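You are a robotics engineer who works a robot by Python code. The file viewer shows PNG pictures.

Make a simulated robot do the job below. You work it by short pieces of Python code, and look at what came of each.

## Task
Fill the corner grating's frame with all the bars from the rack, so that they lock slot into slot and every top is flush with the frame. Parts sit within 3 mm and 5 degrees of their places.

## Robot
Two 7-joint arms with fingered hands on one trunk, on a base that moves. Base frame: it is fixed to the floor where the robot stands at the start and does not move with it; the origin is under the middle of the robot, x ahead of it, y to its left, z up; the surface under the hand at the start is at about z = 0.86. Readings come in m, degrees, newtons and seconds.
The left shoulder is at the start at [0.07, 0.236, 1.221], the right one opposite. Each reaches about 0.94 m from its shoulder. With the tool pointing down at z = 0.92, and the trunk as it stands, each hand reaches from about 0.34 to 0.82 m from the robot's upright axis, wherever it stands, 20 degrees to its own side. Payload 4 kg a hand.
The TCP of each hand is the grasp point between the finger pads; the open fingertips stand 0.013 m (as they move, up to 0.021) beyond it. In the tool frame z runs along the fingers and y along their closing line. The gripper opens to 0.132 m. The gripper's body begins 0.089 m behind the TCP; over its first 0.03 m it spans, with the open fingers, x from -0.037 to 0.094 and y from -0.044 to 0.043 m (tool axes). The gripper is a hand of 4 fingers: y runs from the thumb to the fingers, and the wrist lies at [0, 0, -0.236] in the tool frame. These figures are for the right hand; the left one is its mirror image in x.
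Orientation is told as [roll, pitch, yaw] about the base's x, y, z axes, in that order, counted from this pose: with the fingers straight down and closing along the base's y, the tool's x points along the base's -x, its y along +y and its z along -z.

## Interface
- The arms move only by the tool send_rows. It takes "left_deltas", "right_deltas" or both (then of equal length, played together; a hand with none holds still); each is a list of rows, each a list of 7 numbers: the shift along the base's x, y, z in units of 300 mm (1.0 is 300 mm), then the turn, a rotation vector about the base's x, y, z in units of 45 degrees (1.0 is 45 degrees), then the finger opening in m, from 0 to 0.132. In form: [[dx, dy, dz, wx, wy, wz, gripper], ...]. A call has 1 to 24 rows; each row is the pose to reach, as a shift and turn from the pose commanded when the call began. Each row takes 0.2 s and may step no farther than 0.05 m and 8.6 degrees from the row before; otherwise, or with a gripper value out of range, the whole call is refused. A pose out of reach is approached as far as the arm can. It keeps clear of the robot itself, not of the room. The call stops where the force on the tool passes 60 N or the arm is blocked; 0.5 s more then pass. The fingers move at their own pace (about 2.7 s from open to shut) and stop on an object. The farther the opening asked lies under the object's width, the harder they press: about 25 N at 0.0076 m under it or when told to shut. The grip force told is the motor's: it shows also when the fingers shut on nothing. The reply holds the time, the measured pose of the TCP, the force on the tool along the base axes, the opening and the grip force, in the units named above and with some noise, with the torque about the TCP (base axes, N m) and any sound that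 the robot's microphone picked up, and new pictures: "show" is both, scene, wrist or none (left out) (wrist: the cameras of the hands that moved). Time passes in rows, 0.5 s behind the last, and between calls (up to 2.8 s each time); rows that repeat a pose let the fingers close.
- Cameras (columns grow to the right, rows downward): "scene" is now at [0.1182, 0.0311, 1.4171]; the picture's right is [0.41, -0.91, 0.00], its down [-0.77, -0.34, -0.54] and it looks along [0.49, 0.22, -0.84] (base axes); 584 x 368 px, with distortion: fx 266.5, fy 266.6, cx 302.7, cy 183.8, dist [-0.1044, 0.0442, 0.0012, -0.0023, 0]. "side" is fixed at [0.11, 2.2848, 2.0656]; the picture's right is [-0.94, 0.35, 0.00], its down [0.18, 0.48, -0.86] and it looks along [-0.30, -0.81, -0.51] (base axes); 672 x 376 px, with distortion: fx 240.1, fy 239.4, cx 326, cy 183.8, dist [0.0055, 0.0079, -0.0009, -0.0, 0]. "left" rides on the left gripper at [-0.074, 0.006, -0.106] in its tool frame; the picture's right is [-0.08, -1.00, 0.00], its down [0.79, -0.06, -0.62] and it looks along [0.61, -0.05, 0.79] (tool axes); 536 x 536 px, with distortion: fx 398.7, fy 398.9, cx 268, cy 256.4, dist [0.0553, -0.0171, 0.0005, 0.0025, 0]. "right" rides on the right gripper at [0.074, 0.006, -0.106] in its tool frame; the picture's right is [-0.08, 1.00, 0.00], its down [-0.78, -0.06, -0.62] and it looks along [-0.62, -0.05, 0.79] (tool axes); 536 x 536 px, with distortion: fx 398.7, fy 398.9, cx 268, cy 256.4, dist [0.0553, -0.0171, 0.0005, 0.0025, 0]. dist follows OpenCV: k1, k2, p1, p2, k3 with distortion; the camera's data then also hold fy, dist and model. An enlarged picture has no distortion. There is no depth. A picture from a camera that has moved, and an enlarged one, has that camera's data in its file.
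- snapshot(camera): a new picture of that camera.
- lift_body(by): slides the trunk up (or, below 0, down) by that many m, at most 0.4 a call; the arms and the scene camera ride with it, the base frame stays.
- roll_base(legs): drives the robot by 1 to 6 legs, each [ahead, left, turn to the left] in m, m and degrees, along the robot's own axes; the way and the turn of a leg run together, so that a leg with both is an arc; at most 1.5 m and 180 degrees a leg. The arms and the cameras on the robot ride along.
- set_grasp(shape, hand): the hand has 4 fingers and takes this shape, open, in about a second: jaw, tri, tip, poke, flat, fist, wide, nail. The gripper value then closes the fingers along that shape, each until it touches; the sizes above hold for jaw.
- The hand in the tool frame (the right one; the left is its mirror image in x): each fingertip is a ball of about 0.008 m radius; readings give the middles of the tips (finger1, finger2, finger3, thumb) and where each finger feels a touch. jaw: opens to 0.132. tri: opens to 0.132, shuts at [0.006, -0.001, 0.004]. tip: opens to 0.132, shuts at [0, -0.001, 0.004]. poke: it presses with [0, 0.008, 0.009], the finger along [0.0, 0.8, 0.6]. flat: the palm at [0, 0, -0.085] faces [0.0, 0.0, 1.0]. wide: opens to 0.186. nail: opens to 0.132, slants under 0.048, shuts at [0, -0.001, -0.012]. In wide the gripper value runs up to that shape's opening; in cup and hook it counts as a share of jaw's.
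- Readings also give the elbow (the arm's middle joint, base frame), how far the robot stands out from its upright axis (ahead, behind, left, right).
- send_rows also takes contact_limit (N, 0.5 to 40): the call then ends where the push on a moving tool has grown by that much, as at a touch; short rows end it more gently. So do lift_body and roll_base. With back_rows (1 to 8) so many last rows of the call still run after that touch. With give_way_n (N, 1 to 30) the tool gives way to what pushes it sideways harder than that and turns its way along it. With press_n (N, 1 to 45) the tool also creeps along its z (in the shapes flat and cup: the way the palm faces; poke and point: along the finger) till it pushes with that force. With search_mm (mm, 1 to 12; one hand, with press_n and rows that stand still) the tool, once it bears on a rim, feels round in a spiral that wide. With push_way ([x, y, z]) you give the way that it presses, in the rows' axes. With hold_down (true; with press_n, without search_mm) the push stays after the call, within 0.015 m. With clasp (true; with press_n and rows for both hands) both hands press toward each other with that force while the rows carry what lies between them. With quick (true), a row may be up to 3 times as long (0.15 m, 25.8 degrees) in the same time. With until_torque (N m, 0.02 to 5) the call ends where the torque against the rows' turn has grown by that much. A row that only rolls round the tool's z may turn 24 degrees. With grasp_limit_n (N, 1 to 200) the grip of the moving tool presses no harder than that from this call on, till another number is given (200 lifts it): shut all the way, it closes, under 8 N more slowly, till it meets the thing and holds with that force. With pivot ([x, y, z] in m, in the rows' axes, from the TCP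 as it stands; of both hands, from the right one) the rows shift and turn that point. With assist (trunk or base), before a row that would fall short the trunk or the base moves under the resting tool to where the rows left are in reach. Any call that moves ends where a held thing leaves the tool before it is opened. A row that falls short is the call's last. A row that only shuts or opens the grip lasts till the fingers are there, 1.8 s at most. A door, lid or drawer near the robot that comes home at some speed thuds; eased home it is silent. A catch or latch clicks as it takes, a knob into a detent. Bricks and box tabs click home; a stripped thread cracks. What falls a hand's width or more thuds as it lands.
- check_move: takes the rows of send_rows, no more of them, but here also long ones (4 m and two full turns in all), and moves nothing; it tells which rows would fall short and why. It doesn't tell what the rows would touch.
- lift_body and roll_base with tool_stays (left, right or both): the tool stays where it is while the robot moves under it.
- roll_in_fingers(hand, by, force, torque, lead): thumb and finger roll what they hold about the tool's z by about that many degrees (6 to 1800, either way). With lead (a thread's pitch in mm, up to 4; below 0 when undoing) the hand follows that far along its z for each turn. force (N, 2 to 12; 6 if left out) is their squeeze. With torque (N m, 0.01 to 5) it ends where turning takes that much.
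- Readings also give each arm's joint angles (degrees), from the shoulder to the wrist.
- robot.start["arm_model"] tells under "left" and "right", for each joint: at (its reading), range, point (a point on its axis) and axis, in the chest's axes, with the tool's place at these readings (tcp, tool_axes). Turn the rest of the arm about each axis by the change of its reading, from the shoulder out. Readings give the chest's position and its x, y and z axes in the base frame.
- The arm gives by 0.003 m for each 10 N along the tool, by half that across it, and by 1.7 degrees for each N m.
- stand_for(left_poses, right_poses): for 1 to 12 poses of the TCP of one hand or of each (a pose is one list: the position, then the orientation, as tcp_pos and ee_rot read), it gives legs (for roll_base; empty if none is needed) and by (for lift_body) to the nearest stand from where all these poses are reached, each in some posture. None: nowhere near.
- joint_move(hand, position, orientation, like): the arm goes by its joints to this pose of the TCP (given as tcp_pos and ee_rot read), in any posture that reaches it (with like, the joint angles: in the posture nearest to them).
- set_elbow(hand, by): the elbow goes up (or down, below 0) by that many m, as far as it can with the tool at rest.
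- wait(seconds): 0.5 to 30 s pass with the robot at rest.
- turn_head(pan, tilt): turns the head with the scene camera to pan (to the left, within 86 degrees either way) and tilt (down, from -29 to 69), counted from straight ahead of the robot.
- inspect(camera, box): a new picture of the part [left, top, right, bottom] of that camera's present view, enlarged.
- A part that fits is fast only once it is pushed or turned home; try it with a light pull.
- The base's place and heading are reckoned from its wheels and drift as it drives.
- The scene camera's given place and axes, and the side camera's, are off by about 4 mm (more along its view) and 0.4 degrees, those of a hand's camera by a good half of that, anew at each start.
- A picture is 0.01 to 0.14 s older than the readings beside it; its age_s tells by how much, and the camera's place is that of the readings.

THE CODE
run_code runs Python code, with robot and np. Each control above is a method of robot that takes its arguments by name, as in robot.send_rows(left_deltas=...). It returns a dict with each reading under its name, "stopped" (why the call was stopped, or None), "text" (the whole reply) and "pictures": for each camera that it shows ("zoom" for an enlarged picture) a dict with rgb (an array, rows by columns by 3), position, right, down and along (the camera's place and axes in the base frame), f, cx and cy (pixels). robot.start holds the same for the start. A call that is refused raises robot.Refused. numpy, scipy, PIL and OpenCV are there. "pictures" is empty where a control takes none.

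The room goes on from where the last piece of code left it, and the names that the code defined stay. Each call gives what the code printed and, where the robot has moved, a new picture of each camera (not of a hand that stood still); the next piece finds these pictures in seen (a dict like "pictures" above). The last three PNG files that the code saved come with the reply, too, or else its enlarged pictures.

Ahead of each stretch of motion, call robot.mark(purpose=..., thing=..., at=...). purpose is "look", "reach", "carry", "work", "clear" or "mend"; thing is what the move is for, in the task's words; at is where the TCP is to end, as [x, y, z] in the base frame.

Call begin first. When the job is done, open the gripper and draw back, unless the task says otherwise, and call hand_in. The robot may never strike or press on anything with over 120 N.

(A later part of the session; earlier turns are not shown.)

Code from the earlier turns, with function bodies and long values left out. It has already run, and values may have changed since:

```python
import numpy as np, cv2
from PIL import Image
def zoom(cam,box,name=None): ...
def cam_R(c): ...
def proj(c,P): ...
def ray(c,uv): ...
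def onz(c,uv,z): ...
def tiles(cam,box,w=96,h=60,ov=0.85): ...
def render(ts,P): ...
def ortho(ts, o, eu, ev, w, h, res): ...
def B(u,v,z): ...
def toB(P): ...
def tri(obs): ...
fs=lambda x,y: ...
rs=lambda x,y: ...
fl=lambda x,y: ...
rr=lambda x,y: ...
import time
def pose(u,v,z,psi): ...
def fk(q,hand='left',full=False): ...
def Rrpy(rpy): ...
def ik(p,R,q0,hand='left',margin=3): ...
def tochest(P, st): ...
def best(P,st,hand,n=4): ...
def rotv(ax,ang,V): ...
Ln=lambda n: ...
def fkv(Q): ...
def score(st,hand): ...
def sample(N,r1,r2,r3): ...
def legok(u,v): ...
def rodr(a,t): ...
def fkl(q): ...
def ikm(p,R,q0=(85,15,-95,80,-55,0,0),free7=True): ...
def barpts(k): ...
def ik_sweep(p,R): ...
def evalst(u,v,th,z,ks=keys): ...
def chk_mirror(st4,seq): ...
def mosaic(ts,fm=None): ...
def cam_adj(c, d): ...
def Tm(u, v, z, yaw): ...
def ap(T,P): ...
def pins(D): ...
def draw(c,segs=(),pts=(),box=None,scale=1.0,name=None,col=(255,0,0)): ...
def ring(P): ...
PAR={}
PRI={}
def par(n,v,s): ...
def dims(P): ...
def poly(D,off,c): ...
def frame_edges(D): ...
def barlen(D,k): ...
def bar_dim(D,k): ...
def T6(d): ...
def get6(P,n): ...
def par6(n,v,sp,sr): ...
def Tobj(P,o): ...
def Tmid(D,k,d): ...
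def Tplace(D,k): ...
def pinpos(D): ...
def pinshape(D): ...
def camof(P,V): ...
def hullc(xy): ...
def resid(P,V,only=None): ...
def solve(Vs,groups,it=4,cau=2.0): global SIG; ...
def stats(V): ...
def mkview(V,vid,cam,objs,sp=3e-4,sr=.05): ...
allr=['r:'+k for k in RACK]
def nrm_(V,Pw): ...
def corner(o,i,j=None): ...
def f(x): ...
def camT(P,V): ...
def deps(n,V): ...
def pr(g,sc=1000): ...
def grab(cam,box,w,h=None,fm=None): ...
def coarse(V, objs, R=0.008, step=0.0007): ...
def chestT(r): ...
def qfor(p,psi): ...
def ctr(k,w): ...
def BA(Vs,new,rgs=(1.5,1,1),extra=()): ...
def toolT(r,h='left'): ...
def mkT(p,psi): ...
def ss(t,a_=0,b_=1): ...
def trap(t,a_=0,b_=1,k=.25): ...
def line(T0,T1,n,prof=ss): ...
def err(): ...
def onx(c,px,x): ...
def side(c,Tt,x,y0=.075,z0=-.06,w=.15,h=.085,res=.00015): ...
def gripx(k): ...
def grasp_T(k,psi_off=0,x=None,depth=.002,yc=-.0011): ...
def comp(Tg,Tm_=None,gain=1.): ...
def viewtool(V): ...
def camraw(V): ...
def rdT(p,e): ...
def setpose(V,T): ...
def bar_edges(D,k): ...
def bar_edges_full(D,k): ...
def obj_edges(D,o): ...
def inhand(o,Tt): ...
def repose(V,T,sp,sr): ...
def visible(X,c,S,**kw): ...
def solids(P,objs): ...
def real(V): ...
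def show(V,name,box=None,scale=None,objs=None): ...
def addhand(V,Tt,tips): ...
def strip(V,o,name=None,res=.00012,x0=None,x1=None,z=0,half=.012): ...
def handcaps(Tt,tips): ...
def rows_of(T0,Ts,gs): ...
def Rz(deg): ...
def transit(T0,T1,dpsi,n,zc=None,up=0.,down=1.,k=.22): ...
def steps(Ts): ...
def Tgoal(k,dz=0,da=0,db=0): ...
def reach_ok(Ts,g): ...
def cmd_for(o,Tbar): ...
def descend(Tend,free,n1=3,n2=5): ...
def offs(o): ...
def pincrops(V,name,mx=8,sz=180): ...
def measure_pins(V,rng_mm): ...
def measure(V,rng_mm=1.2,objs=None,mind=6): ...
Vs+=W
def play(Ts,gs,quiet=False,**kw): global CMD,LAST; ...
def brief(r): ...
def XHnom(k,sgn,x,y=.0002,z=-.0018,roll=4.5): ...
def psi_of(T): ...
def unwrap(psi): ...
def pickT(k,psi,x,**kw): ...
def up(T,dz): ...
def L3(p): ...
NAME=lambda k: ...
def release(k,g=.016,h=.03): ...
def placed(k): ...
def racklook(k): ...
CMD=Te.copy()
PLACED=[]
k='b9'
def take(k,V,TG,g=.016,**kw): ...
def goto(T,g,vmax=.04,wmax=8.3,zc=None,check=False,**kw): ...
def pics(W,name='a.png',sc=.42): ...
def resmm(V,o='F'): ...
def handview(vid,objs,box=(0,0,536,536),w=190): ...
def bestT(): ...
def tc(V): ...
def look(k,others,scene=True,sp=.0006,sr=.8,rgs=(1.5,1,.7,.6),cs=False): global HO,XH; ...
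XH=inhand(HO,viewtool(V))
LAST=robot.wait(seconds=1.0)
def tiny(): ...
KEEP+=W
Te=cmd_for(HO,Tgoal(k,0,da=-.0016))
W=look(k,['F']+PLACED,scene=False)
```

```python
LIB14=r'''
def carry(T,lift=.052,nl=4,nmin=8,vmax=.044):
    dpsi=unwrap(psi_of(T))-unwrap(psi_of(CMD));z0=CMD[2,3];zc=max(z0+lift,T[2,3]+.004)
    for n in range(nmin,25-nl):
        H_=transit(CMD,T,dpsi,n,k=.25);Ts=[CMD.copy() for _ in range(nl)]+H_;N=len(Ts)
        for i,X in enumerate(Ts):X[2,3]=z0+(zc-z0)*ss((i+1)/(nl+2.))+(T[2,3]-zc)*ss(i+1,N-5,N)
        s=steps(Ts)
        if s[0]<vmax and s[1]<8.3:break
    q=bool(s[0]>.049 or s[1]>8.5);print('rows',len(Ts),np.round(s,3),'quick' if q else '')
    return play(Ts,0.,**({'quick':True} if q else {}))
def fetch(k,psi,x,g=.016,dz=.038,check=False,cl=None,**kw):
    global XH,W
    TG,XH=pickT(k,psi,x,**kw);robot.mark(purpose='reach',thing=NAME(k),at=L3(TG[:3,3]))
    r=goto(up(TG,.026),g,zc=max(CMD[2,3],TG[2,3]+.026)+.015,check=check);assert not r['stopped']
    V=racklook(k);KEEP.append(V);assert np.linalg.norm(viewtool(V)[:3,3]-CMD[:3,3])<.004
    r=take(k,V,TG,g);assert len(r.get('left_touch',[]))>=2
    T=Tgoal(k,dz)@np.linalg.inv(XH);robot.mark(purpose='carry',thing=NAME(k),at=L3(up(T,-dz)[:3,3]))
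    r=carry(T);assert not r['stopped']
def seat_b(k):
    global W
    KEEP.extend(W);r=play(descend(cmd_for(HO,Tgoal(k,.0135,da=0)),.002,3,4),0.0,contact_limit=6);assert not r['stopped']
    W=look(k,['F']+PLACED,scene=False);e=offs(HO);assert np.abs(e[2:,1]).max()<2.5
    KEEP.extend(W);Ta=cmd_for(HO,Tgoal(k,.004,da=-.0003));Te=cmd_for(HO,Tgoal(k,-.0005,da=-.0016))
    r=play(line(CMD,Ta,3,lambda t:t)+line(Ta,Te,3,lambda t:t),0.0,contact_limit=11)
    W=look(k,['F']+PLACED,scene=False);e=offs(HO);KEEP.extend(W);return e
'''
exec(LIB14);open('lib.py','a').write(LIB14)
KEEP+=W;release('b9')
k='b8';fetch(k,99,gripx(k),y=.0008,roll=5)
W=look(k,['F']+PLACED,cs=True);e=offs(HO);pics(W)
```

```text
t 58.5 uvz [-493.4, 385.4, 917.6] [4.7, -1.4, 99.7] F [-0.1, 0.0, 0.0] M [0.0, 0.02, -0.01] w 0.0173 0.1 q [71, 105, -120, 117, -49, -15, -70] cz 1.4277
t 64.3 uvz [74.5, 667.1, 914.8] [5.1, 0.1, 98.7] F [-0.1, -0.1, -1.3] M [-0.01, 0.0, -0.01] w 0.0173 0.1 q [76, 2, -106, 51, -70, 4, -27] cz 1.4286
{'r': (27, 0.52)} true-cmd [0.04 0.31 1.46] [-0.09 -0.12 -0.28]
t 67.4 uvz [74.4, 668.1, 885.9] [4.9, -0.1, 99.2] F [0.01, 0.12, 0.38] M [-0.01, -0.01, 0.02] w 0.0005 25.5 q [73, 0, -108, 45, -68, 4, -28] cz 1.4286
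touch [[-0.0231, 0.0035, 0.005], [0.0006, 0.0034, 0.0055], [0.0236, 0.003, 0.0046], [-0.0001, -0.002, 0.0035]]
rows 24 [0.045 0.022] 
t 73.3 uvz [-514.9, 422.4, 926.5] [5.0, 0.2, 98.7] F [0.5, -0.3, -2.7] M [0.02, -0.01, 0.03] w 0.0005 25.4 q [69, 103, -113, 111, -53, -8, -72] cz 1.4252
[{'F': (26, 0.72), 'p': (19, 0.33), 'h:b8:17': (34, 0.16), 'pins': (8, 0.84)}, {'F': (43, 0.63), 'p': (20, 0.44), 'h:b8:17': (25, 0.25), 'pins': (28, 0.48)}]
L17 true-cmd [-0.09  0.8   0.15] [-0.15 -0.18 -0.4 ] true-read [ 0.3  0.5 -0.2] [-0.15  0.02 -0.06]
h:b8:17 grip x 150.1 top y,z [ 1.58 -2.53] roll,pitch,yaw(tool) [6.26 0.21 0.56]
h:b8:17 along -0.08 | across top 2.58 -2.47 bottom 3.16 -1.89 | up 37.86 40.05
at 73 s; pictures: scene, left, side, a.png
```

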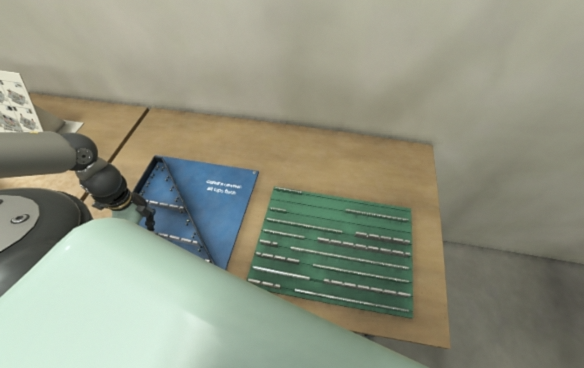

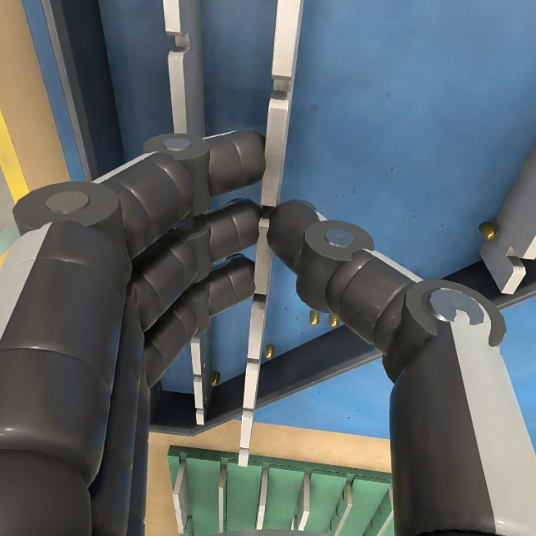

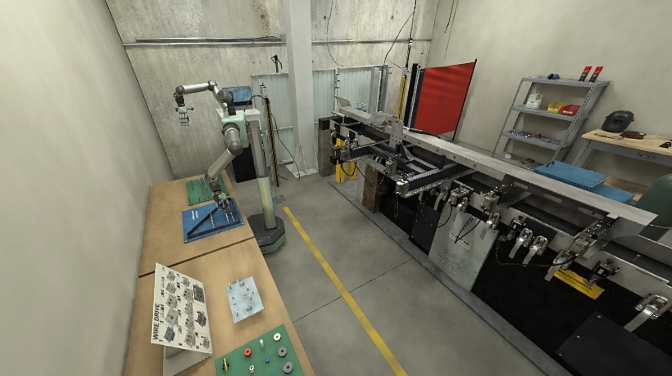

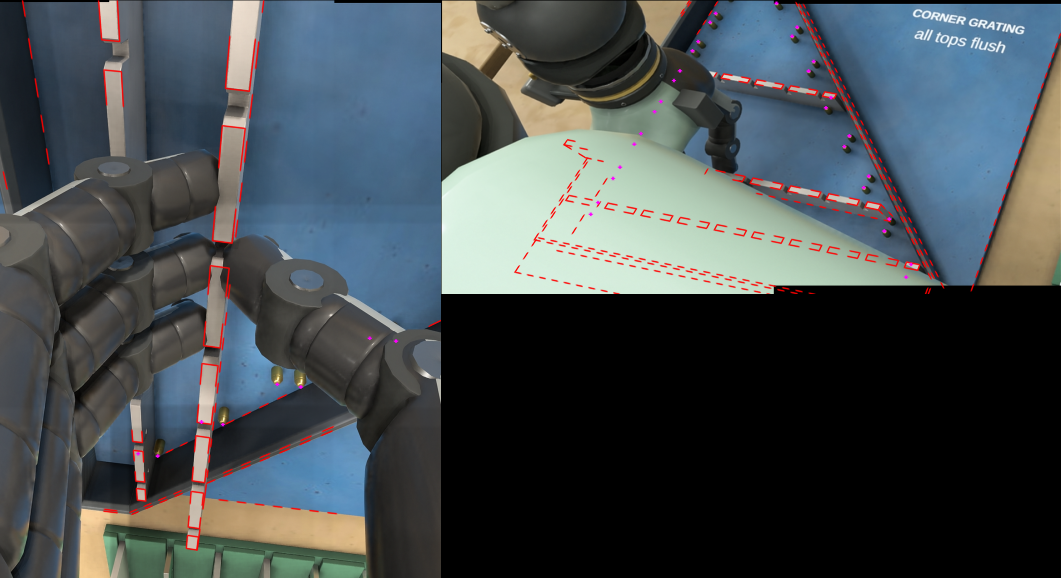

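```python
def placed(k):
    if 'p:'+k not in PLACED:PLACED.append('p:'+k);par6('p:'+k,[-.0004 if k[0]=='b' else 0,0,0,0,0,0],.0005,.2)
for o_ in PLACED:par6(o_,[-.0004,0,0,0,0,0],.0005,.2)
e=seat_b(k);tiny()
```

```text
t 75.3 uvz [-513.0, 422.6, 901.2] [5.9, -0.1, 99.5] F [-0.6, -0.6, -2.8] M [0.0, 0.0, 0.0] w 0.0005 25.2 q [67, 99, -115, 108, -48, -8, -71] cz 1.4252
[{'F': (23, 0.64), 'p': (17, 0.69), 'h:b8:18': (34, 0.32), 'pins': (10, 0.7)}]
L18 true-cmd [-0.27  0.93  0.25] [ 0.25 -0.29 -0.52] true-read [-1.7  0.3 -0.2] [ 0.04  0.04 -0.04]
h:b8:18 grip x 150.2 top y,z [ 1.22 -2.89] roll,pitch,yaw(tool) [ 5.45 -0.57  1.31]
h:b8:18 along -0.44 | across top 2.90 -1.93 bottom 2.69 -2.14 | up 15.61 12.24
Traceback (most recent call last):
  File "code46", line 4, in <module>
    e=seat_b(k);tiny()
AssertionError
at 75 s; pictures: scene, left, side, 330_zoom.png, 331_zoom.png, 332_zoom.png
```

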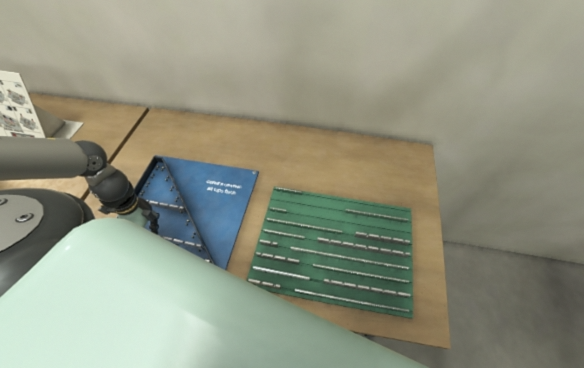

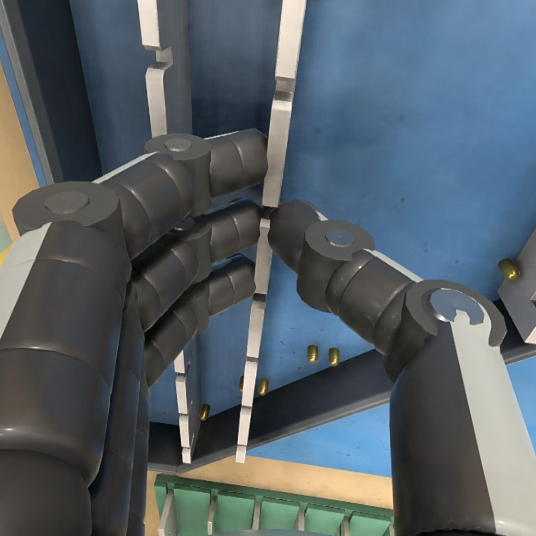

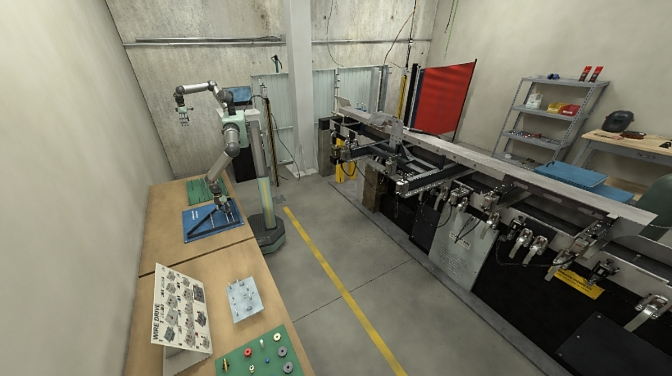

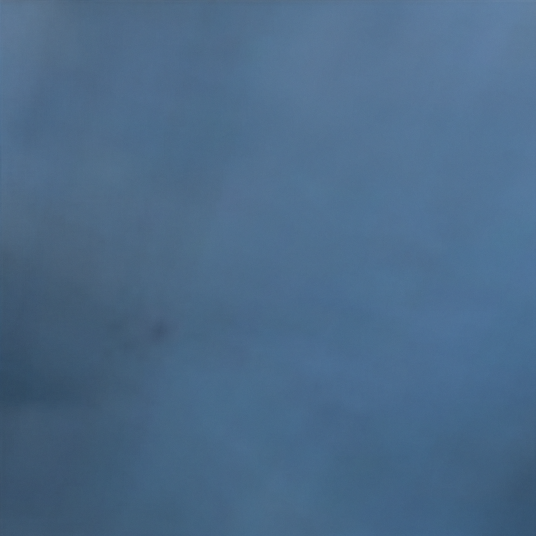

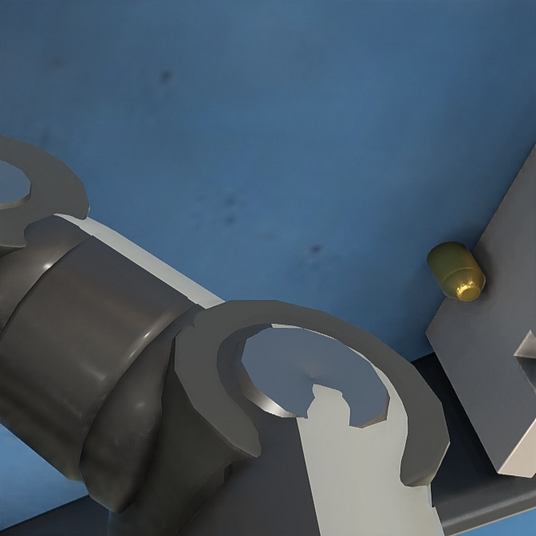

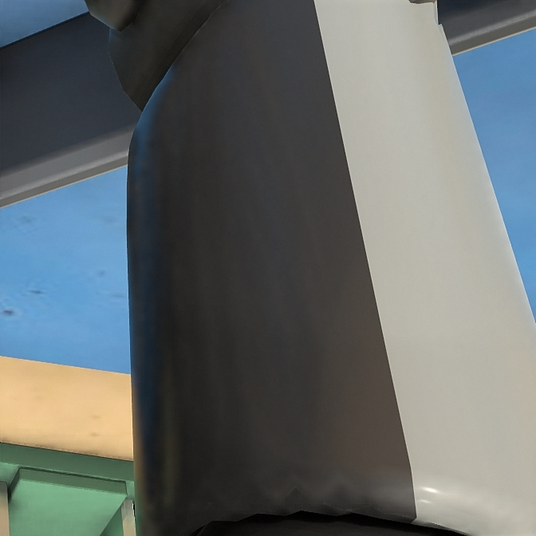

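```python
KEEP+=W;print(LAST['left_touch'],LAST['left_fingertips'])
r=play(line(CMD,cmd_for(HO,Tgoal(k,.012,da=.0005)),4),0.0,contact_limit=6)
W=look(k,['F']+PLACED,scene=False);e=offs(HO);tiny()
```

```text
[[-0.0227, 0.0023, 0.0037], [-0.0001, 0.0034, 0.0044], [0.0229, 0.003, 0.0035], [-0.0002, -0.0023, 0.0043]] [[-0.0227, 0.0082, 0.0049], [0.0006, 0.008, 0.0045], [0.0234, 0.0094, 0.0051], [-0.0006, -0.0087, 0.0033]]
t 76.3 uvz [-513.5, 422.8, 900.7] [5.8, 0.4, 100.5] F [0.7, 1.1, -3.2] M [0.02, 0.0, -0.02] w 0.0005 25.4 q [67, 99, -115, 107, -48, -7, -70] cz 1.4252
[{'F': (22, 0.5), 'p': (15, 0.5), 'h:b8:19': (35, 0.32), 'pins': (10, 0.74)}]
L19 true-cmd [-0.02  1.15  1.43] [-0.13 -0.16 -0.44] true-read [-0.2 -0.2 -0.5] [-0.05  0.02 -0.04]
h:b8:19 grip x 150.3 top y,z [ 1.22 -3.  ] roll,pitch,yaw(tool) [ 5.43 -0.62  1.35]
h:b8:19 along 0.62 | across top 0.15 0.35 bottom -0.07 0.13 | up 13.73 12.83
at 76 s; pictures: scene, side
```

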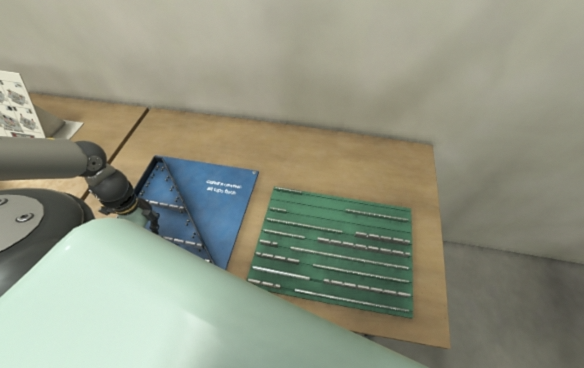

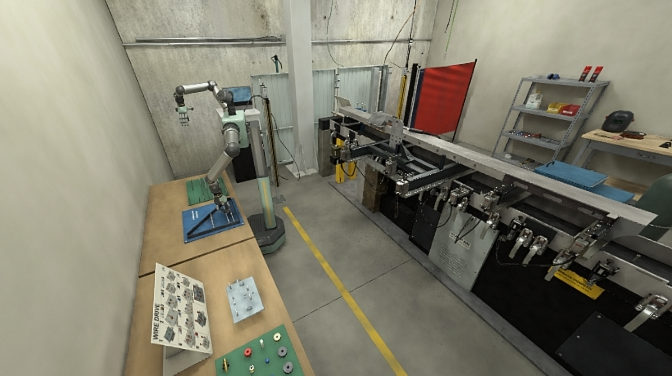

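```python
LIB15=r'''
def stage_b(k):
    global W
    KEEP.extend(W);r=play(descend(cmd_for(HO,Tgoal(k,.0135,da=.0005)),.002,3,4),0.0,contact_limit=6);assert not r['stopped']
    W=look(k,['F']+PLACED,scene=False);e=offs(HO);tiny();return e
def seat_b(k):
    global W
    KEEP.extend(W);Ta=cmd_for(HO,Tgoal(k,.003,da=.0002));Te=cmd_for(HO,Tgoal(k,-.0006,da=-.0019));Tq=up(Ta,CMD[2,3]-Ta[2,3]-.002)
    r=play([Tq]+line(Tq,Ta,2,lambda t:t)+line(Ta,Te,3,lambda t:t),0.0,contact_limit=12)
    W=look(k,['F']+PLACED,scene=False);e=offs(HO);KEEP.extend(W);tiny();return e
'''
exec(LIB15);open('lib.py','a').write(LIB15)
e=seat_b(k)
```

```text
t 77.9 uvz [-514.4, 420.5, 886.8] [5.5, 0.4, 100.5] F [-0.4, -2.7, 1.4] M [-0.04, 0.03, 0.03] w 0.0006 25.0 q [66, 97, -117, 106, -45, -7, -71] cz 1.4251
[{'F': (20, 0.61), 'p': (14, 0.55), 'h:b8:20': (34, 0.22), 'pins': (10, 0.8)}]
L20 true-cmd [1.12 0.79 2.3 ] [-0.11 -0.04 -0.45] true-read [-0.6  1.6  0.4] [ 0.09 -0.04 -0.09]
h:b8:20 grip x 150.1 top y,z [ 1.23 -3.16] roll,pitch,yaw(tool) [ 5.43 -0.55  1.4 ]
h:b8:20 along -0.64 | across top -0.19 -0.50 bottom -0.18 -0.49 | up 0.54 0.31
at 78 s; pictures: scene, left, side
```

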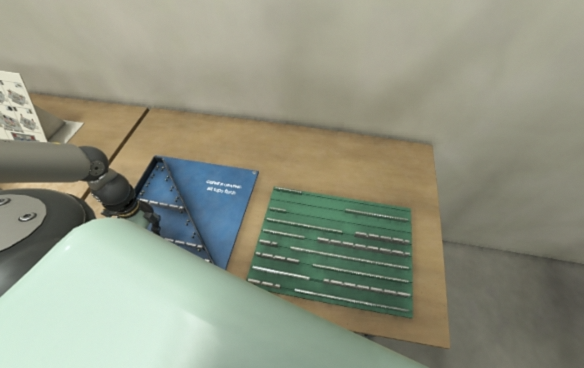

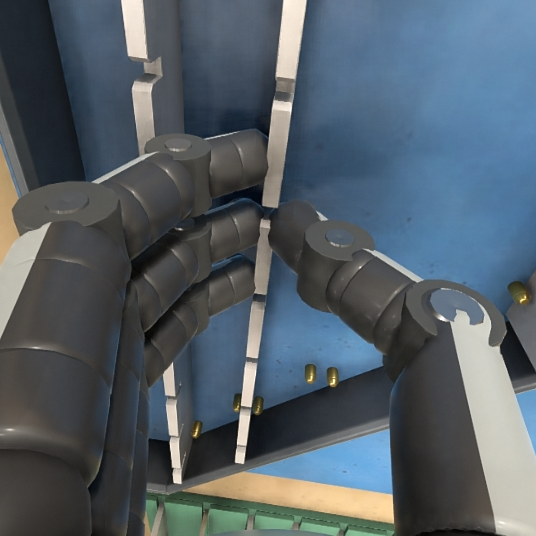

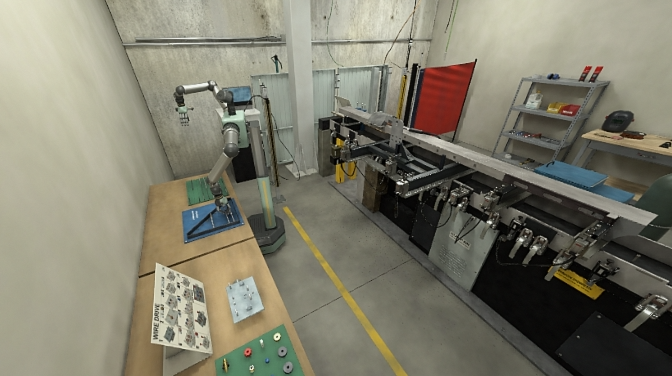

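```python
def cycle_b(prev,k,psi=99,x=None,**kw):
    global W
    tiny()
    if prev:release(prev)
    fetch(k,psi,gripx(k) if x is None else x,**{'y':.001,'roll':5.2,**kw})
    W=look(k,['F']+PLACED,cs=True);e=offs(HO);assert np.abs(e[:,:2]).max()<6 and e[:,2].min()>32.5
    e=stage_b(k);assert np.abs(e[2:,1]).max()<2.0 and e[:,2].min()>9
    e=seat_b(k)
k='b7';cycle_b('b8',k)
```

```text
t 81.3 uvz [-516.9, 421.7, 916.3] [5.4, 0.3, 100.5] F [0.4, -0.8, 0.6] M [0.03, 0.0, -0.01] w 0.016 0.1 q [67, 101, -112, 109, -50, -7, -71] cz 1.4246
t 86.7 uvz [98.4, 514.7, 912.1] [5.3, 0.0, 98.9] F [-0.7, 0.4, -0.1] M [0.03, 0.0, -0.01] w 0.016 0.1 q [73, 6, -104, 84, -72, -10, 0] cz 1.4244
{'r': (47, 0.33)} true-cmd [0.32 0.15 0.66] [-0.11 -0.01 -0.  ]
t 89.8 uvz [96.9, 514.9, 885.2] [5.3, 0.0, 99.0] F [-0.59, -0.3, 0.22] M [0.01, 0.01, -0.02] w 0.0005 25.2 q [71, 6, -106, 80, -69, -10, -2] cz 1.4244
touch [[-0.0225, 0.0021, 0.0048], [0.0003, 0.0021, 0.0051], [0.0228, 0.0022, 0.004], [-0.0002, -0.0027, 0.0023]]
rows 24 [0.045 0.007] 
t 95.0 uvz [-528.4, 458.2, 927.5] [5.3, 0.2, 99.1] F [-0.7, 0.1, -3.2] M [0.01, 0.04, -0.03] w 0.0005 25.1 q [73, 99, -112, 104, -56, -5, -74] cz 1.421
[{'F': (25, 0.95), 'p': (30, 0.61), 'h:b7:22': (32, 0.39), 'pins': (8, 0.89)}, {'F': (39, 0.54), 'p': (30, 0.33), 'h:b7:22': (30, 0.51), 'pins': (32, 0.48)}]
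L22 true-cmd [-1.92  1.44  0.73] [-0.21 -0.22 -0.06] true-read [-1.2  1.4 -0.6] [-0.12 -0.02 -0.12]
h:b7:22 grip x 136.1 top y,z [ 0.64 -2.  ] roll,pitch,yaw(tool) [4.96 0.44 0.48]
h:b7:22 along -0.90 | across top 3.06 0.63 bottom 2.82 0.40 | up 37.27 40.46
t 97.4 uvz [-526.4, 456.3, 899.9] [4.8, -0.4, 99.3] F [-0.6, 0.7, -3.1] M [0.0, -0.01, 0.01] w 0.0005 25.3 q [71, 96, -115, 103, -51, -6, -72] cz 1.421
[{'F': (23, 0.92), 'p': (27, 0.66), 'h:b7:23': (32, 0.29), 'pins': (4, 1.03)}]
L23 true-cmd [-1.06  1.74  0.63] [-0.12 -0.34 -0.27] true-read [-0.8  1.9  1.4] [-0.07 -0.06 -0.01]
h:b7:23 grip x 136.1 top y,z [ 0.6  -2.02] roll,pitch,yaw(tool) [5.09 0.25 0.85]
h:b7:23 along 1.33 | across top 1.76 -0.98 bottom 1.87 -0.87 | up 13.50 13.27
t 99.0 uvz [-529.8, 456.1, 888.2] [4.9, -0.3, 99.8] F [0.2, -0.5, -1.7] M [-0.03, 0.01, -0.04] w 0.0005 24.9 q [70, 95, -117, 101, -48, -5, -72] cz 1.421
[{'F': (17, 0.88), 'p': (23, 0.73), 'h:b7:24': (31, 0.26), 'pins': (8, 0.99)}]
L24 true-cmd [0.46 1.23 1.32] [ 0.06 -0.4  -0.41] true-read [ 0.8  1.2 -0.1] [-0.01 -0.07 -0.06]
h:b7:24 grip x 136.1 top y,z [ 0.58 -2.07] roll,pitch,yaw(tool) [5.08 0.25 0.76]
h:b7:24 along -0.34 | across top -0.37 -0.61 bottom -0.29 -0.52 | up 0.04 0.25
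at 99 s; pictures: scene, left, side
```

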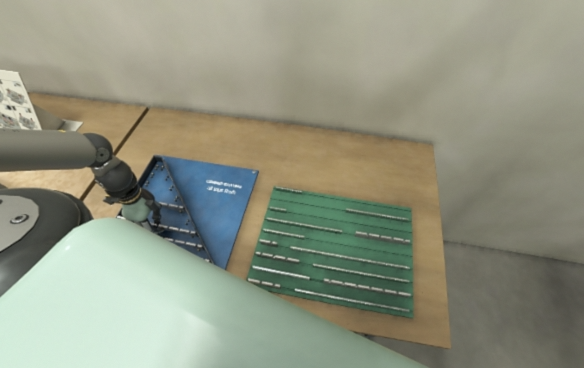

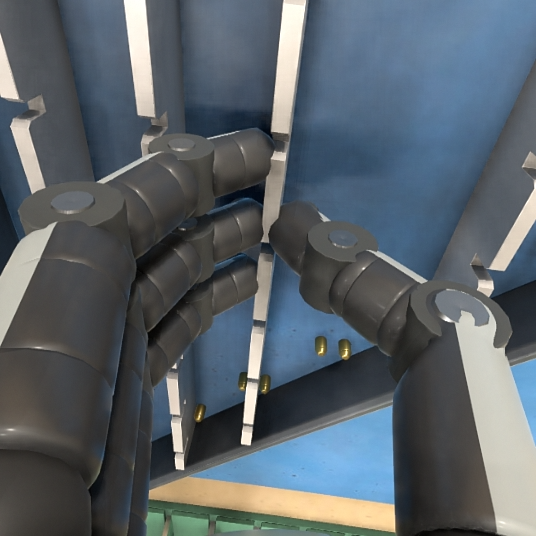

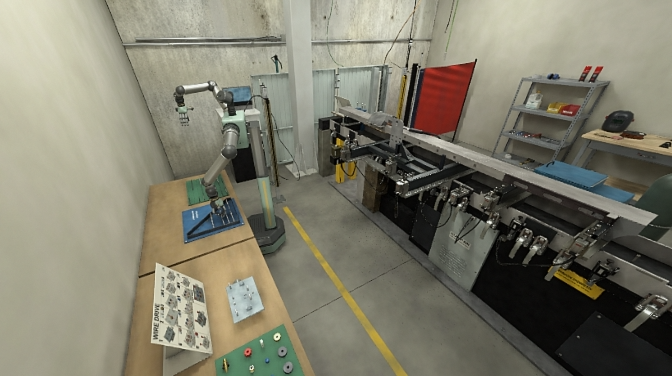

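```python
t0=time.time()
AV=list({V['id']:V for V in Vs+KEEP}.values())
for V in AV:
    if V['cam']=='left' and V['id'] not in('L0','L1'):
        for ch in 'xyz':PRI[V['id']+'.'+ch]=(0,.0009)
        for ch in 'rst':PRI[V['id']+'.'+ch]=(0,np.radians(.08))
def gba(AV,it=2,rg_=.7):
    hs=sorted({o for V in AV for o in V['objs'] if o[:2] in('h:','p:')})
    for V in AV:measure(V,rg_)
    solve(AV,['D','F','K','G','Cscene','Cleft','Cright']+[V['id'] for V in AV]+allr+hs,it=it)
gba(AV);gba(AV,1)
for g in['D','F','K','Cleft']+PLACED:pr(g)
for V in AV[-12:]:
    print(V['id'],stats(V))
    if 'cmd' in V:tc(V)
resmm(W[0]);resmm(W[0],'pins');offs(HO);print(time.time()-t0);tiny()
```

```text
D {'p': 36.0, 'W': 352.31, 'S': 27.91, 'T': 4.37, 'H': 30.24, 'ch': 2.3, 'aL': 14.18, 'aR': 0.18, 'v1': 0.22, 'ps': 5.8, 'ph': 10.0, 'pr': 2.9, 'pt': 1.0, 'pc': 3.3, 'pl0': -29.48, 'pl1': 381.81, 'tb': 4.95, 'tc': 3.94, 'hb': 29.66, 'hc': 19.63, 'le': 35.47, 'se': 16.08, 'sw': 4.8, 'sc': 1.39, 'rp': 38.0, 'RL': 431.21}
F {'u': -664.6, 'v': 348.27, 'z': 859.95, 'a': 0.33}
K {'u': -202.6, 'v': 361.02, 'z': 858.63, 'a': 0.34}
Cleft {'x': -0.16, 'y': 1.6, 'z': 1.22, 'r': 0.12, 's': 0.15, 't': 0.11}
p:b5 {'x': -0.38, 'y': -0.21, 'z': 0.34, 'r': 0.01, 's': -0.03, 't': -0.08}
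p:b9 {'x': -0.48, 'y': -0.01, 'z': 0.29, 'r': 0.03, 's': -0.05, 't': 0.07}
p:b8 {'x': -0.44, 'y': -0.18, 'z': 0.25, 'r': 0.02, 's': -0.06, 't': 0.05}
L15 {'F': (20, 0.64), 'h:b9:15': (37, 0.16), 'pins': (8, 0.53)}
L15 true-cmd [ 1.4  -0.01  0.75] [-0.03 -0.3  -0.2 ] true-read [ 0.9 -0.6 -1.3] [ 0.    0.02 -0.01]
L16 {'r': (28, 0.44)}
L16 true-cmd [-0.06  0.56  1.05] [-0.08 -0.11 -0.28] true-read [-0.8 -0.2 -1. ] [ 0.02 -0.01  0.07]
L17 {'F': (27, 0.41), 'p': (19, 0.24), 'h:b8:17': (34, 0.17), 'pins': (8, 0.39)}
L17 true-cmd [ 0.2   0.04 -0.22] [-0.11 -0.19 -0.37] true-read [ 0.6 -0.2 -0.6] [-0.11  0.01 -0.03]
S17 {'F': (43, 0.63), 'p': (20, 0.27), 'h:b8:17': (25, 0.19), 'pins': (28, 0.28)}
L18 {'F': (23, 0.43), 'p': (17, 0.19), 'h:b8:18': (34, 0.26), 'pins': (10, 0.42)}
L18 true-cmd [ 0.15  0.21 -0.12] [ 0.24 -0.3  -0.49] true-read [-1.3 -0.4 -0.6] [ 0.03  0.03 -0.  ]
L19 {'F': (22, 0.36), 'p': (15, 0.16), 'h:b8:19': (35, 0.23), 'pins': (10, 0.46)}
L19 true-cmd [0.43 0.44 1.05] [-0.15 -0.18 -0.41] true-read [ 0.3 -0.9 -0.9] [-0.07  0.01 -0.02]
L20 {'F': (20, 0.39), 'p': (14, 0.2), 'h:b8:20': (34, 0.18), 'pins': (10, 0.44)}
L20 true-cmd [1.5  0.11 1.99] [-0.15 -0.04 -0.43] true-read [-0.2  0.9  0.1] [ 0.05 -0.04 -0.07]
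L21 {'r': (46, 0.28)}
L21 true-cmd [0.45 0.43 0.28] [-0.09 -0.01  0.  ] true-read [-0.5  0.4  0.9] [ 0.01 -0.01  0.15]
L22 {'F': (26, 0.4), 'p': (30, 0.23), 'h:b7:22': (32, 0.29), 'pins': (8, 0.46)}
L22 true-cmd [-1.58  0.5   0.42] [-0.13 -0.22 -0.02] true-read [-0.9  0.5 -0.9] [-0.03 -0.02 -0.08]
S22 {'F': (37, 0.47), 'p': (30, 0.28), 'h:b7:22': (30, 0.46), 'pins': (32, 0.31)}
L23 {'F': (21, 0.4), 'p': (27, 0.16), 'h:b7:23': (32, 0.27), 'pins': (4, 0.38)}
L23 true-cmd [-0.68  0.83  0.3 ] [-0.05 -0.34 -0.24] true-read [-0.5  1.   1.1] [ 0.   -0.07  0.03]
L24 {'F': (16, 0.31), 'p': (23, 0.22), 'h:b7:24': (31, 0.26), 'pins': (8, 0.37)}
L24 true-cmd [0.7  0.39 1.08] [ 0.07 -0.39 -0.38] true-read [ 1.1  0.3 -0.4] [ 0.   -0.06 -0.03]
[(2, -0.05), (2, -0.08), (2, -0.07), (2, -0.04), (2, -0.03), (12, 0.11), (12, 0.07), (12, 0.08), (12, 0.07), (12, 0.07), (12, 0.07), (21, -0.06), (21, -0.05), (21, -0.04), (21, -0.02), (21, -0.02)]
[(22, [0.04, 0.02]), (23, [0.04, 0.02]), (27, [-0.02, 0.09]), (31, [0.03, 0.03])]
h:b7:24 along -0.47 | across top -0.53 -0.66 bottom -0.44 -0.58 | up 0.46 0.53
30.112516164779663
at 99 s; pictures: none, as the robot has not moved
```

```python
def Tplace(D,k):
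    n=int(k[1]);T=np.eye(4);g=D['p']-D['le']
    if k[0]=='b':T[:3,3]=[g,(10-n)*D['p']+D['v1'],.030]
    else:T[:3,:3]=[[0,-1,0],[1,0,0],[0,0,1]];T[:3,3]=[(10-n)*D['p'],g+D['v1'],.030]
    return T
for o_ in PLACED:PAR[o_+'.z']-=.00034
k='b6';cycle_b('b7',k)
```

```text
t 101.6 uvz [-528.8, 456.1, 917.6] [4.9, -0.3, 99.8] F [0.6, -1.0, -0.1] M [-0.02, -0.04, 0.04] w 0.0141 0.1 q [71, 98, -112, 104, -54, -6, -72] cz 1.421
t 107.5 uvz [114.9, 402.3, 915.1] [5.1, 0.0, 99.0] F [0.5, 0.3, 0.2] M [0.0, 0.02, 0.0] w 0.0141 0.1 q [76, -1, -112, 98, -69, -13, 21] cz 1.4208
{'r': (45, 0.38)} true-cmd [0.61 0.4  1.34] [ 0.08 -0.07 -0.09]
t 110.3 uvz [114.1, 401.8, 884.2] [5.2, 0.0, 99.0] F [-0.09, -0.13, 0.55] M [0.01, 0.01, 0.0] w 0.0004 24.9 q [73, -1, -114, 94, -66, -14, 18] cz 1.4208
touch [[-0.023, 0.0027, 0.0053], [0.0005, 0.0024, 0.0044], [0.0234, 0.0022, 0.0043], [-0.0002, -0.0033, 0.0029]]
rows 24 [ 0.048 11.994] quick
t 116.1 uvz [-550.7, 491.9, 926.8] [5.0, 0.2, -81.0] F [-1.9, 0.2, -2.4] M [0.01, 0.02, 0.01] w 0.0008 25.1 q [71, 103, -112, 104, -45, -6, 102] cz 1.4177
[{'F': (14, 0.2), 'p': (32, 0.36), 'h:b6:26': (28, 0.41), 'pins': (12, 0.43)}, {'F': (51, 0.42), 'p': (48, 0.3), 'h:b6:26': (27, 0.38), 'pins': (34, 0.29)}]
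L26 true-cmd [-0.32 -0.13  0.28] [-0.11  0.12 -0.17] true-read [-0.5  0.3 -0.5] [ 0.09 -0.08 -0.04]
h:b6:26 grip x 114.9 top y,z [ 0.45 -2.59] roll,pitch,yaw(tool) [ 4.83 -0.43  0.44]
h:b6:26 along -1.16 | across top 0.51 -2.01 bottom 0.65 -1.88 | up 38.42 39.61
t 118.1 uvz [-549.4, 493.3, 899.4] [4.9, 0.6, -80.5] F [0.3, 0.5, -2.5] M [0.03, 0.01, 0.01] w 0.0008 24.9 q [69, 100, -115, 102, -40, -7, 103] cz 1.4177
[{'F': (11, 0.15), 'p': (31, 0.75), 'h:b6:27': (28, 0.33), 'pins': (10, 0.53)}]
L27 true-cmd [-0.26  0.34 -0.29] [ 0.02  0.27 -0.26] true-read [-0.1  0.1  0.9] [ 0.06 -0.04  0.  ]
h:b6:27 grip x 114.8 top y,z [ 0.4  -2.69] roll,pitch,yaw(tool) [ 4.76 -0.49  0.47]
h:b6:27 along 0.62 | across top 0.65 0.16 bottom 0.75 0.27 | up 13.22 12.82
t 119.6 uvz [-550.3, 493.4, 888.8] [4.9, 0.6, -80.5] F [0.8, -0.9, -2.2] M [0.0, -0.01, 0.03] w 0.0008 25.0 q [68, 98, -116, 100, -38, -6, 103] cz 1.4177
[{'F': (10, 0.24), 'p': (26, 0.64), 'h:b6:28': (27, 0.23), 'pins': (8, 0.26)}]
L28 true-cmd [1.17 0.48 0.8 ] [ 0.25  0.31 -0.41] true-read [-0.3 -0.3 -1.1] [ 0.09 -0.09 -0.03]
h:b6:28 grip x 114.7 top y,z [ 0.36 -2.73] roll,pitch,yaw(tool) [ 4.67 -0.49  0.32]
h:b6:28 along -0.41 | across top 0.08 0.07 bottom 0.24 0.24 | up 0.61 0.47
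at 120 s; pictures: scene, left, side
```

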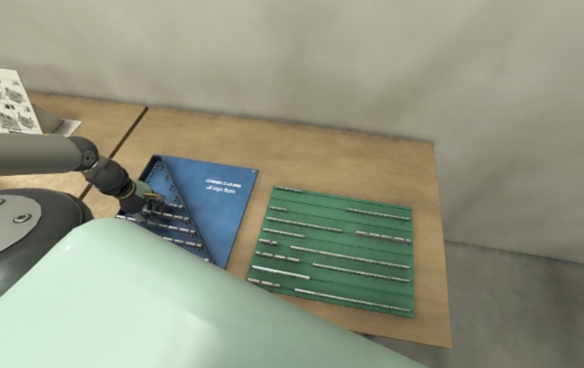

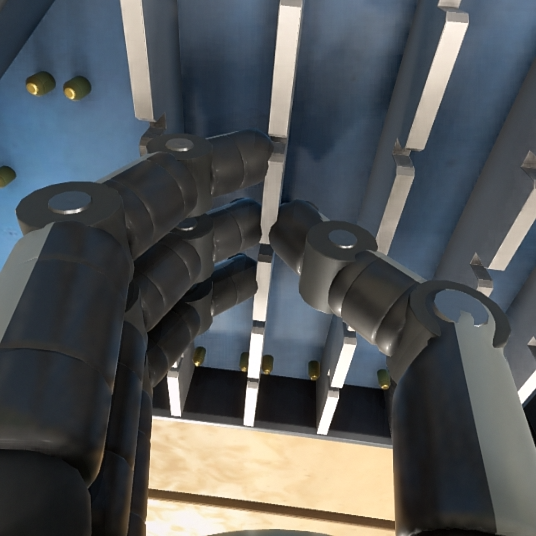

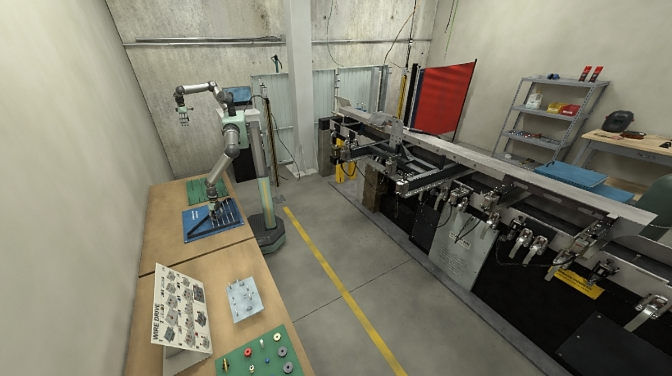

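```python
def seat_b(k):
    global W
    KEEP.extend(W);Ta=cmd_for(HO,Tgoal(k,.0025,da=.0002));Te=cmd_for(HO,Tgoal(k,-.0013,da=-.0019));Tq=up(Ta,CMD[2,3]-Ta[2,3]-.002)
    r=play([Tq]+line(Tq,Ta,2,lambda t:t)+line(Ta,Te,3,lambda t:t),0.0,contact_limit=13)
    W=look(k,['F']+PLACED,scene=False);e=offs(HO);KEEP.extend(W);tiny();return e
k='b4';cycle_b('b6',k,y=.0006,roll=5)
```

```text
t 122.2 uvz [-551.4, 493.4, 919.1] [4.9, 0.6, -80.5] F [-0.8, -0.2, 0.4] M [0.01, -0.02, 0.01] w 0.0167 0.0 q [69, 102, -112, 103, -43, -6, 102] cz 1.4177
t 129.6 uvz [145.4, 555.0, 912.3] [5.1, 0.0, 99.2] F [-0.5, -1.0, -0.9] M [-0.01, 0.0, 0.0] w 0.0167 0.1 q [78, -4, -111, 68, -67, 1, -4] cz 1.4244
{'r': (27, 0.46)} true-cmd [ 0.09  0.07 -0.12] [-0.06  0.    0.01]
t 132.6 uvz [144.8, 553.6, 886.5] [5.2, -0.1, 99.2] F [-0.23, 0.02, 0.29] M [-0.02, 0.0, 0.02] w 0.001 25.1 q [75, -5, -113, 64, -65, 1, -6] cz 1.4244
touch [[-0.023, 0.0016, 0.0047], [0.0006, 0.0024, 0.0034], [0.023, 0.0022, 0.0052], [0.0, -0.0028, 0.003]]
rows 24 [0.052 0.004] quick
t 138.5 uvz [-586.2, 566.0, 927.2] [5.3, 0.1, 99.1] F [0.6, 0.1, -1.6] M [0.02, 0.04, -0.02] w 0.001 25.2 q [83, 84, -120, 77, -59, 8, -82] cz 1.4239
[{'F': (17, 0.75), 'p': (13, 0.58), 'h:b4:30': (22, 0.23), 'pins': (8, 0.55)}, {'F': (42, 0.29), 'p': (39, 0.24), 'h:b4:30': (14, 0.34), 'pins': (28, 0.39)}]
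L30 true-cmd [ 0.65  0.18 -0.27] [-0.2  -0.1  -0.12] true-read [-0.5 -0.5 -1.4] [ 0.1   0.   -0.08]
h:b4:30 grip x 77.4 top y,z [-0.63 -1.74] roll,pitch,yaw(tool) [ 5.76 -0.11  0.03]
h:b4:30 along 1.21 | across top 1.61 1.18 bottom 1.89 1.47 | up 37.59 37.54
t 140.4 uvz [-588.0, 565.3, 901.7] [5.8, 0.2, 99.1] F [0.0, -0.7, -1.6] M [0.02, 0.01, 0.0] w 0.001 25.0 q [79, 81, -121, 74, -54, 10, -81] cz 1.4239
[{'F': (18, 0.29), 'p': (14, 0.56), 'h:b4:31': (23, 0.39), 'pins': (6, 0.67)}]
L31 true-cmd [ 0.74  0.71 -0.48] [-0.19 -0.26 -0.21] true-read [ 0.7 -0.6 -0.1] [ 0.06 -0.07 -0.02]
h:b4:31 grip x 77.5 top y,z [-0.8  -2.07] roll,pitch,yaw(tool) [ 5.47 -0.31 -0.03]
h:b4:31 along 0.43 | across top 0.79 0.68 bottom 0.65 0.54 | up 13.65 13.55
t 141.9 uvz [-588.2, 563.7, 888.0] [5.3, 0.2, 99.1] F [0.7, -3.1, -0.7] M [0.01, 0.02, 0.02] w 0.001 25.3 q [76, 80, -121, 72, -51, 11, -80] cz 1.4248
[{'F': (18, 0.08), 'p': (12, 0.21), 'h:b4:32': (24, 0.38), 'pins': (8, 0.5)}]
L32 true-cmd [1.87 0.97 1.5 ] [-0.02 -0.23 -0.33] true-read [-0.4  0.5  0.6] [-0.   -0.08 -0.1 ]
h:b4:32 grip x 77.4 top y,z [-0.78 -2.25] roll,pitch,yaw(tool) [ 5.28 -0.5  -0.06]
h:b4:32 along -0.71 | across top 0.38 0.10 bottom 0.37 0.08 | up 1.16 0.53
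at 142 s; pictures: scene, left, side
```

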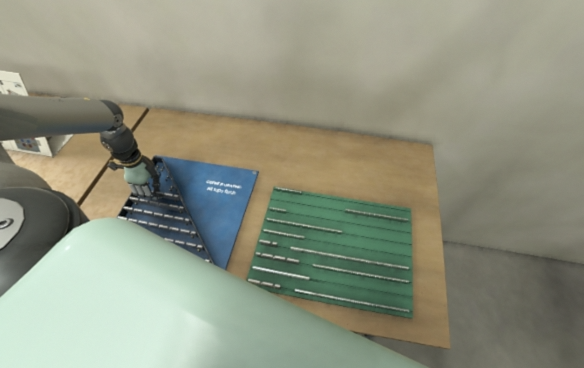

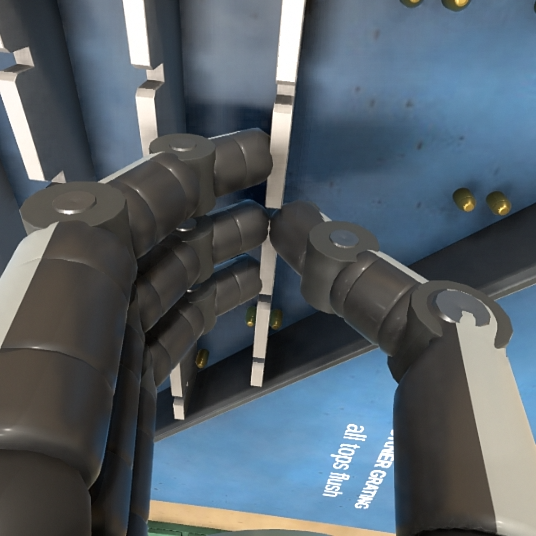

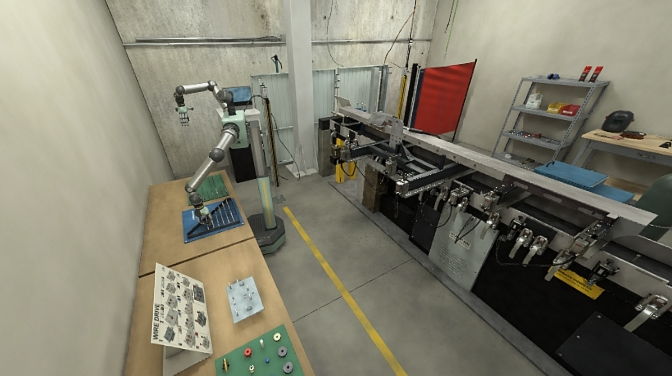

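```python
k='b3';cycle_b('b4',k,y=.0002,roll=5)
```

```text
t 144.5 uvz [-589.6, 564.0, 917.7] [5.3, 0.1, 99.1] F [-0.1, 0.3, -0.5] M [-0.02, 0.02, 0.04] w 0.0162 0.1 q [80, 83, -119, 76, -57, 9, -82] cz 1.4235
t 148.7 uvz [-145.5, 436.1, 914.0] [5.3, 0.1, 99.1] F [-0.5, 0.3, 0.3] M [0.0, 0.02, 0.0] w 0.0162 0.0 q [75, 45, -115, 125, -65, -24, -1] cz 1.4205
{'r': (53, 0.45)} true-cmd [ 0.13 -0.56  0.84] [-0.31 -0.14 -0.04]
t 151.8 uvz [-145.5, 437.4, 887.1] [4.9, 0.0, 99.2] F [-0.23, -0.23, 0.28] M [-0.02, 0.0, 0.0] w 0.0008 25.1 q [71, 44, -116, 121, -61, -26, -5] cz 1.4204
touch [[-0.0225, 0.001, 0.005], [0.001, 0.0019, 0.0039], [0.0227, 0.0016, 0.0055], [-0.0004, -0.0028, 0.0029]]
rows 24 [ 0.035 11.997] quick
t 157.6 uvz [-600.7, 601.5, 927.0] [4.7, 0.1, -81.3] F [0.1, -0.7, -0.5] M [-0.04, -0.02, 0.0] w 0.0005 24.7 q [68, 88, -104, 78, -50, 5, 96] cz 1.4226
[{'F': (9, 0.39), 'p': (25, 0.25), 'h:b3:34': (24, 0.3), 'pins': (4, 0.77)}, {'F': (31, 0.31), 'p': (30, 0.13), 'h:b3:34': (17, 0.27), 'pins': (14, 0.45)}]
L34 true-cmd [-0.96  0.06 -0.16] [-0.2   0.16 -0.43] true-read [-0.9 -0.6 -1. ] [0.1  0.06 0.  ]
h:b3:34 grip x 66.0 top y,z [-0.66 -2.47] roll,pitch,yaw(tool) [ 5.04 -0.13  0.1 ]
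h:b3:34 along -1.99 | across top -0.22 -1.38 bottom -0.34 -1.51 | up 38.48 38.40
t 159.5 uvz [-598.3, 603.2, 900.6] [5.1, 0.2, -80.6] F [-0.4, -0.7, -0.8] M [-0.01, -0.01, -0.04] w 0.0006 25.2 q [65, 85, -105, 76, -45, 6, 98] cz 1.4225
[{'F': (10, 0.24), 'p': (17, 0.65), 'h:b3:35': (24, 0.23), 'pins': (4, 1.36)}]
L35 true-cmd [-0.61  0.24  0.01] [ 0.01  0.17 -0.45] true-read [-0.5 -1.3  0.6] [ 0.15 -0.07 -0.17]
h:b3:35 grip x 66.1 top y,z [-0.79 -2.34] roll,pitch,yaw(tool) [ 4.96  0.16 -0.15]
h:b3:35 along 0.67 | across top -0.23 0.31 bottom -0.08 0.46 | up 13.85 13.24
t 161.0 uvz [-599.5, 601.1, 889.2] [4.6, -0.2, -80.8] F [2.2, -3.0, 1.0] M [-0.04, 0.0, 0.0] w 0.0005 24.9 q [63, 83, -106, 73, -43, 8, 98] cz 1.4223
[{'F': (11, 0.36), 'p': (16, 0.38), 'h:b3:36': (24, 0.2), 'pins': (4, 1.53)}]
L36 true-cmd [0.55 0.3  1.69] [-0.24  0.21 -0.19] true-read [-0.7  0.8 -1.1] [0.1  0.09 0.03]
h:b3:36 grip x 65.9 top y,z [-0.93 -2.38] roll,pitch,yaw(tool) [ 5.05  0.08 -0.15]
h:b3:36 along -0.55 | across top -0.36 0.18 bottom -0.55 -0.01 | up 0.37 0.46
at 161 s; pictures: scene, left, side
```

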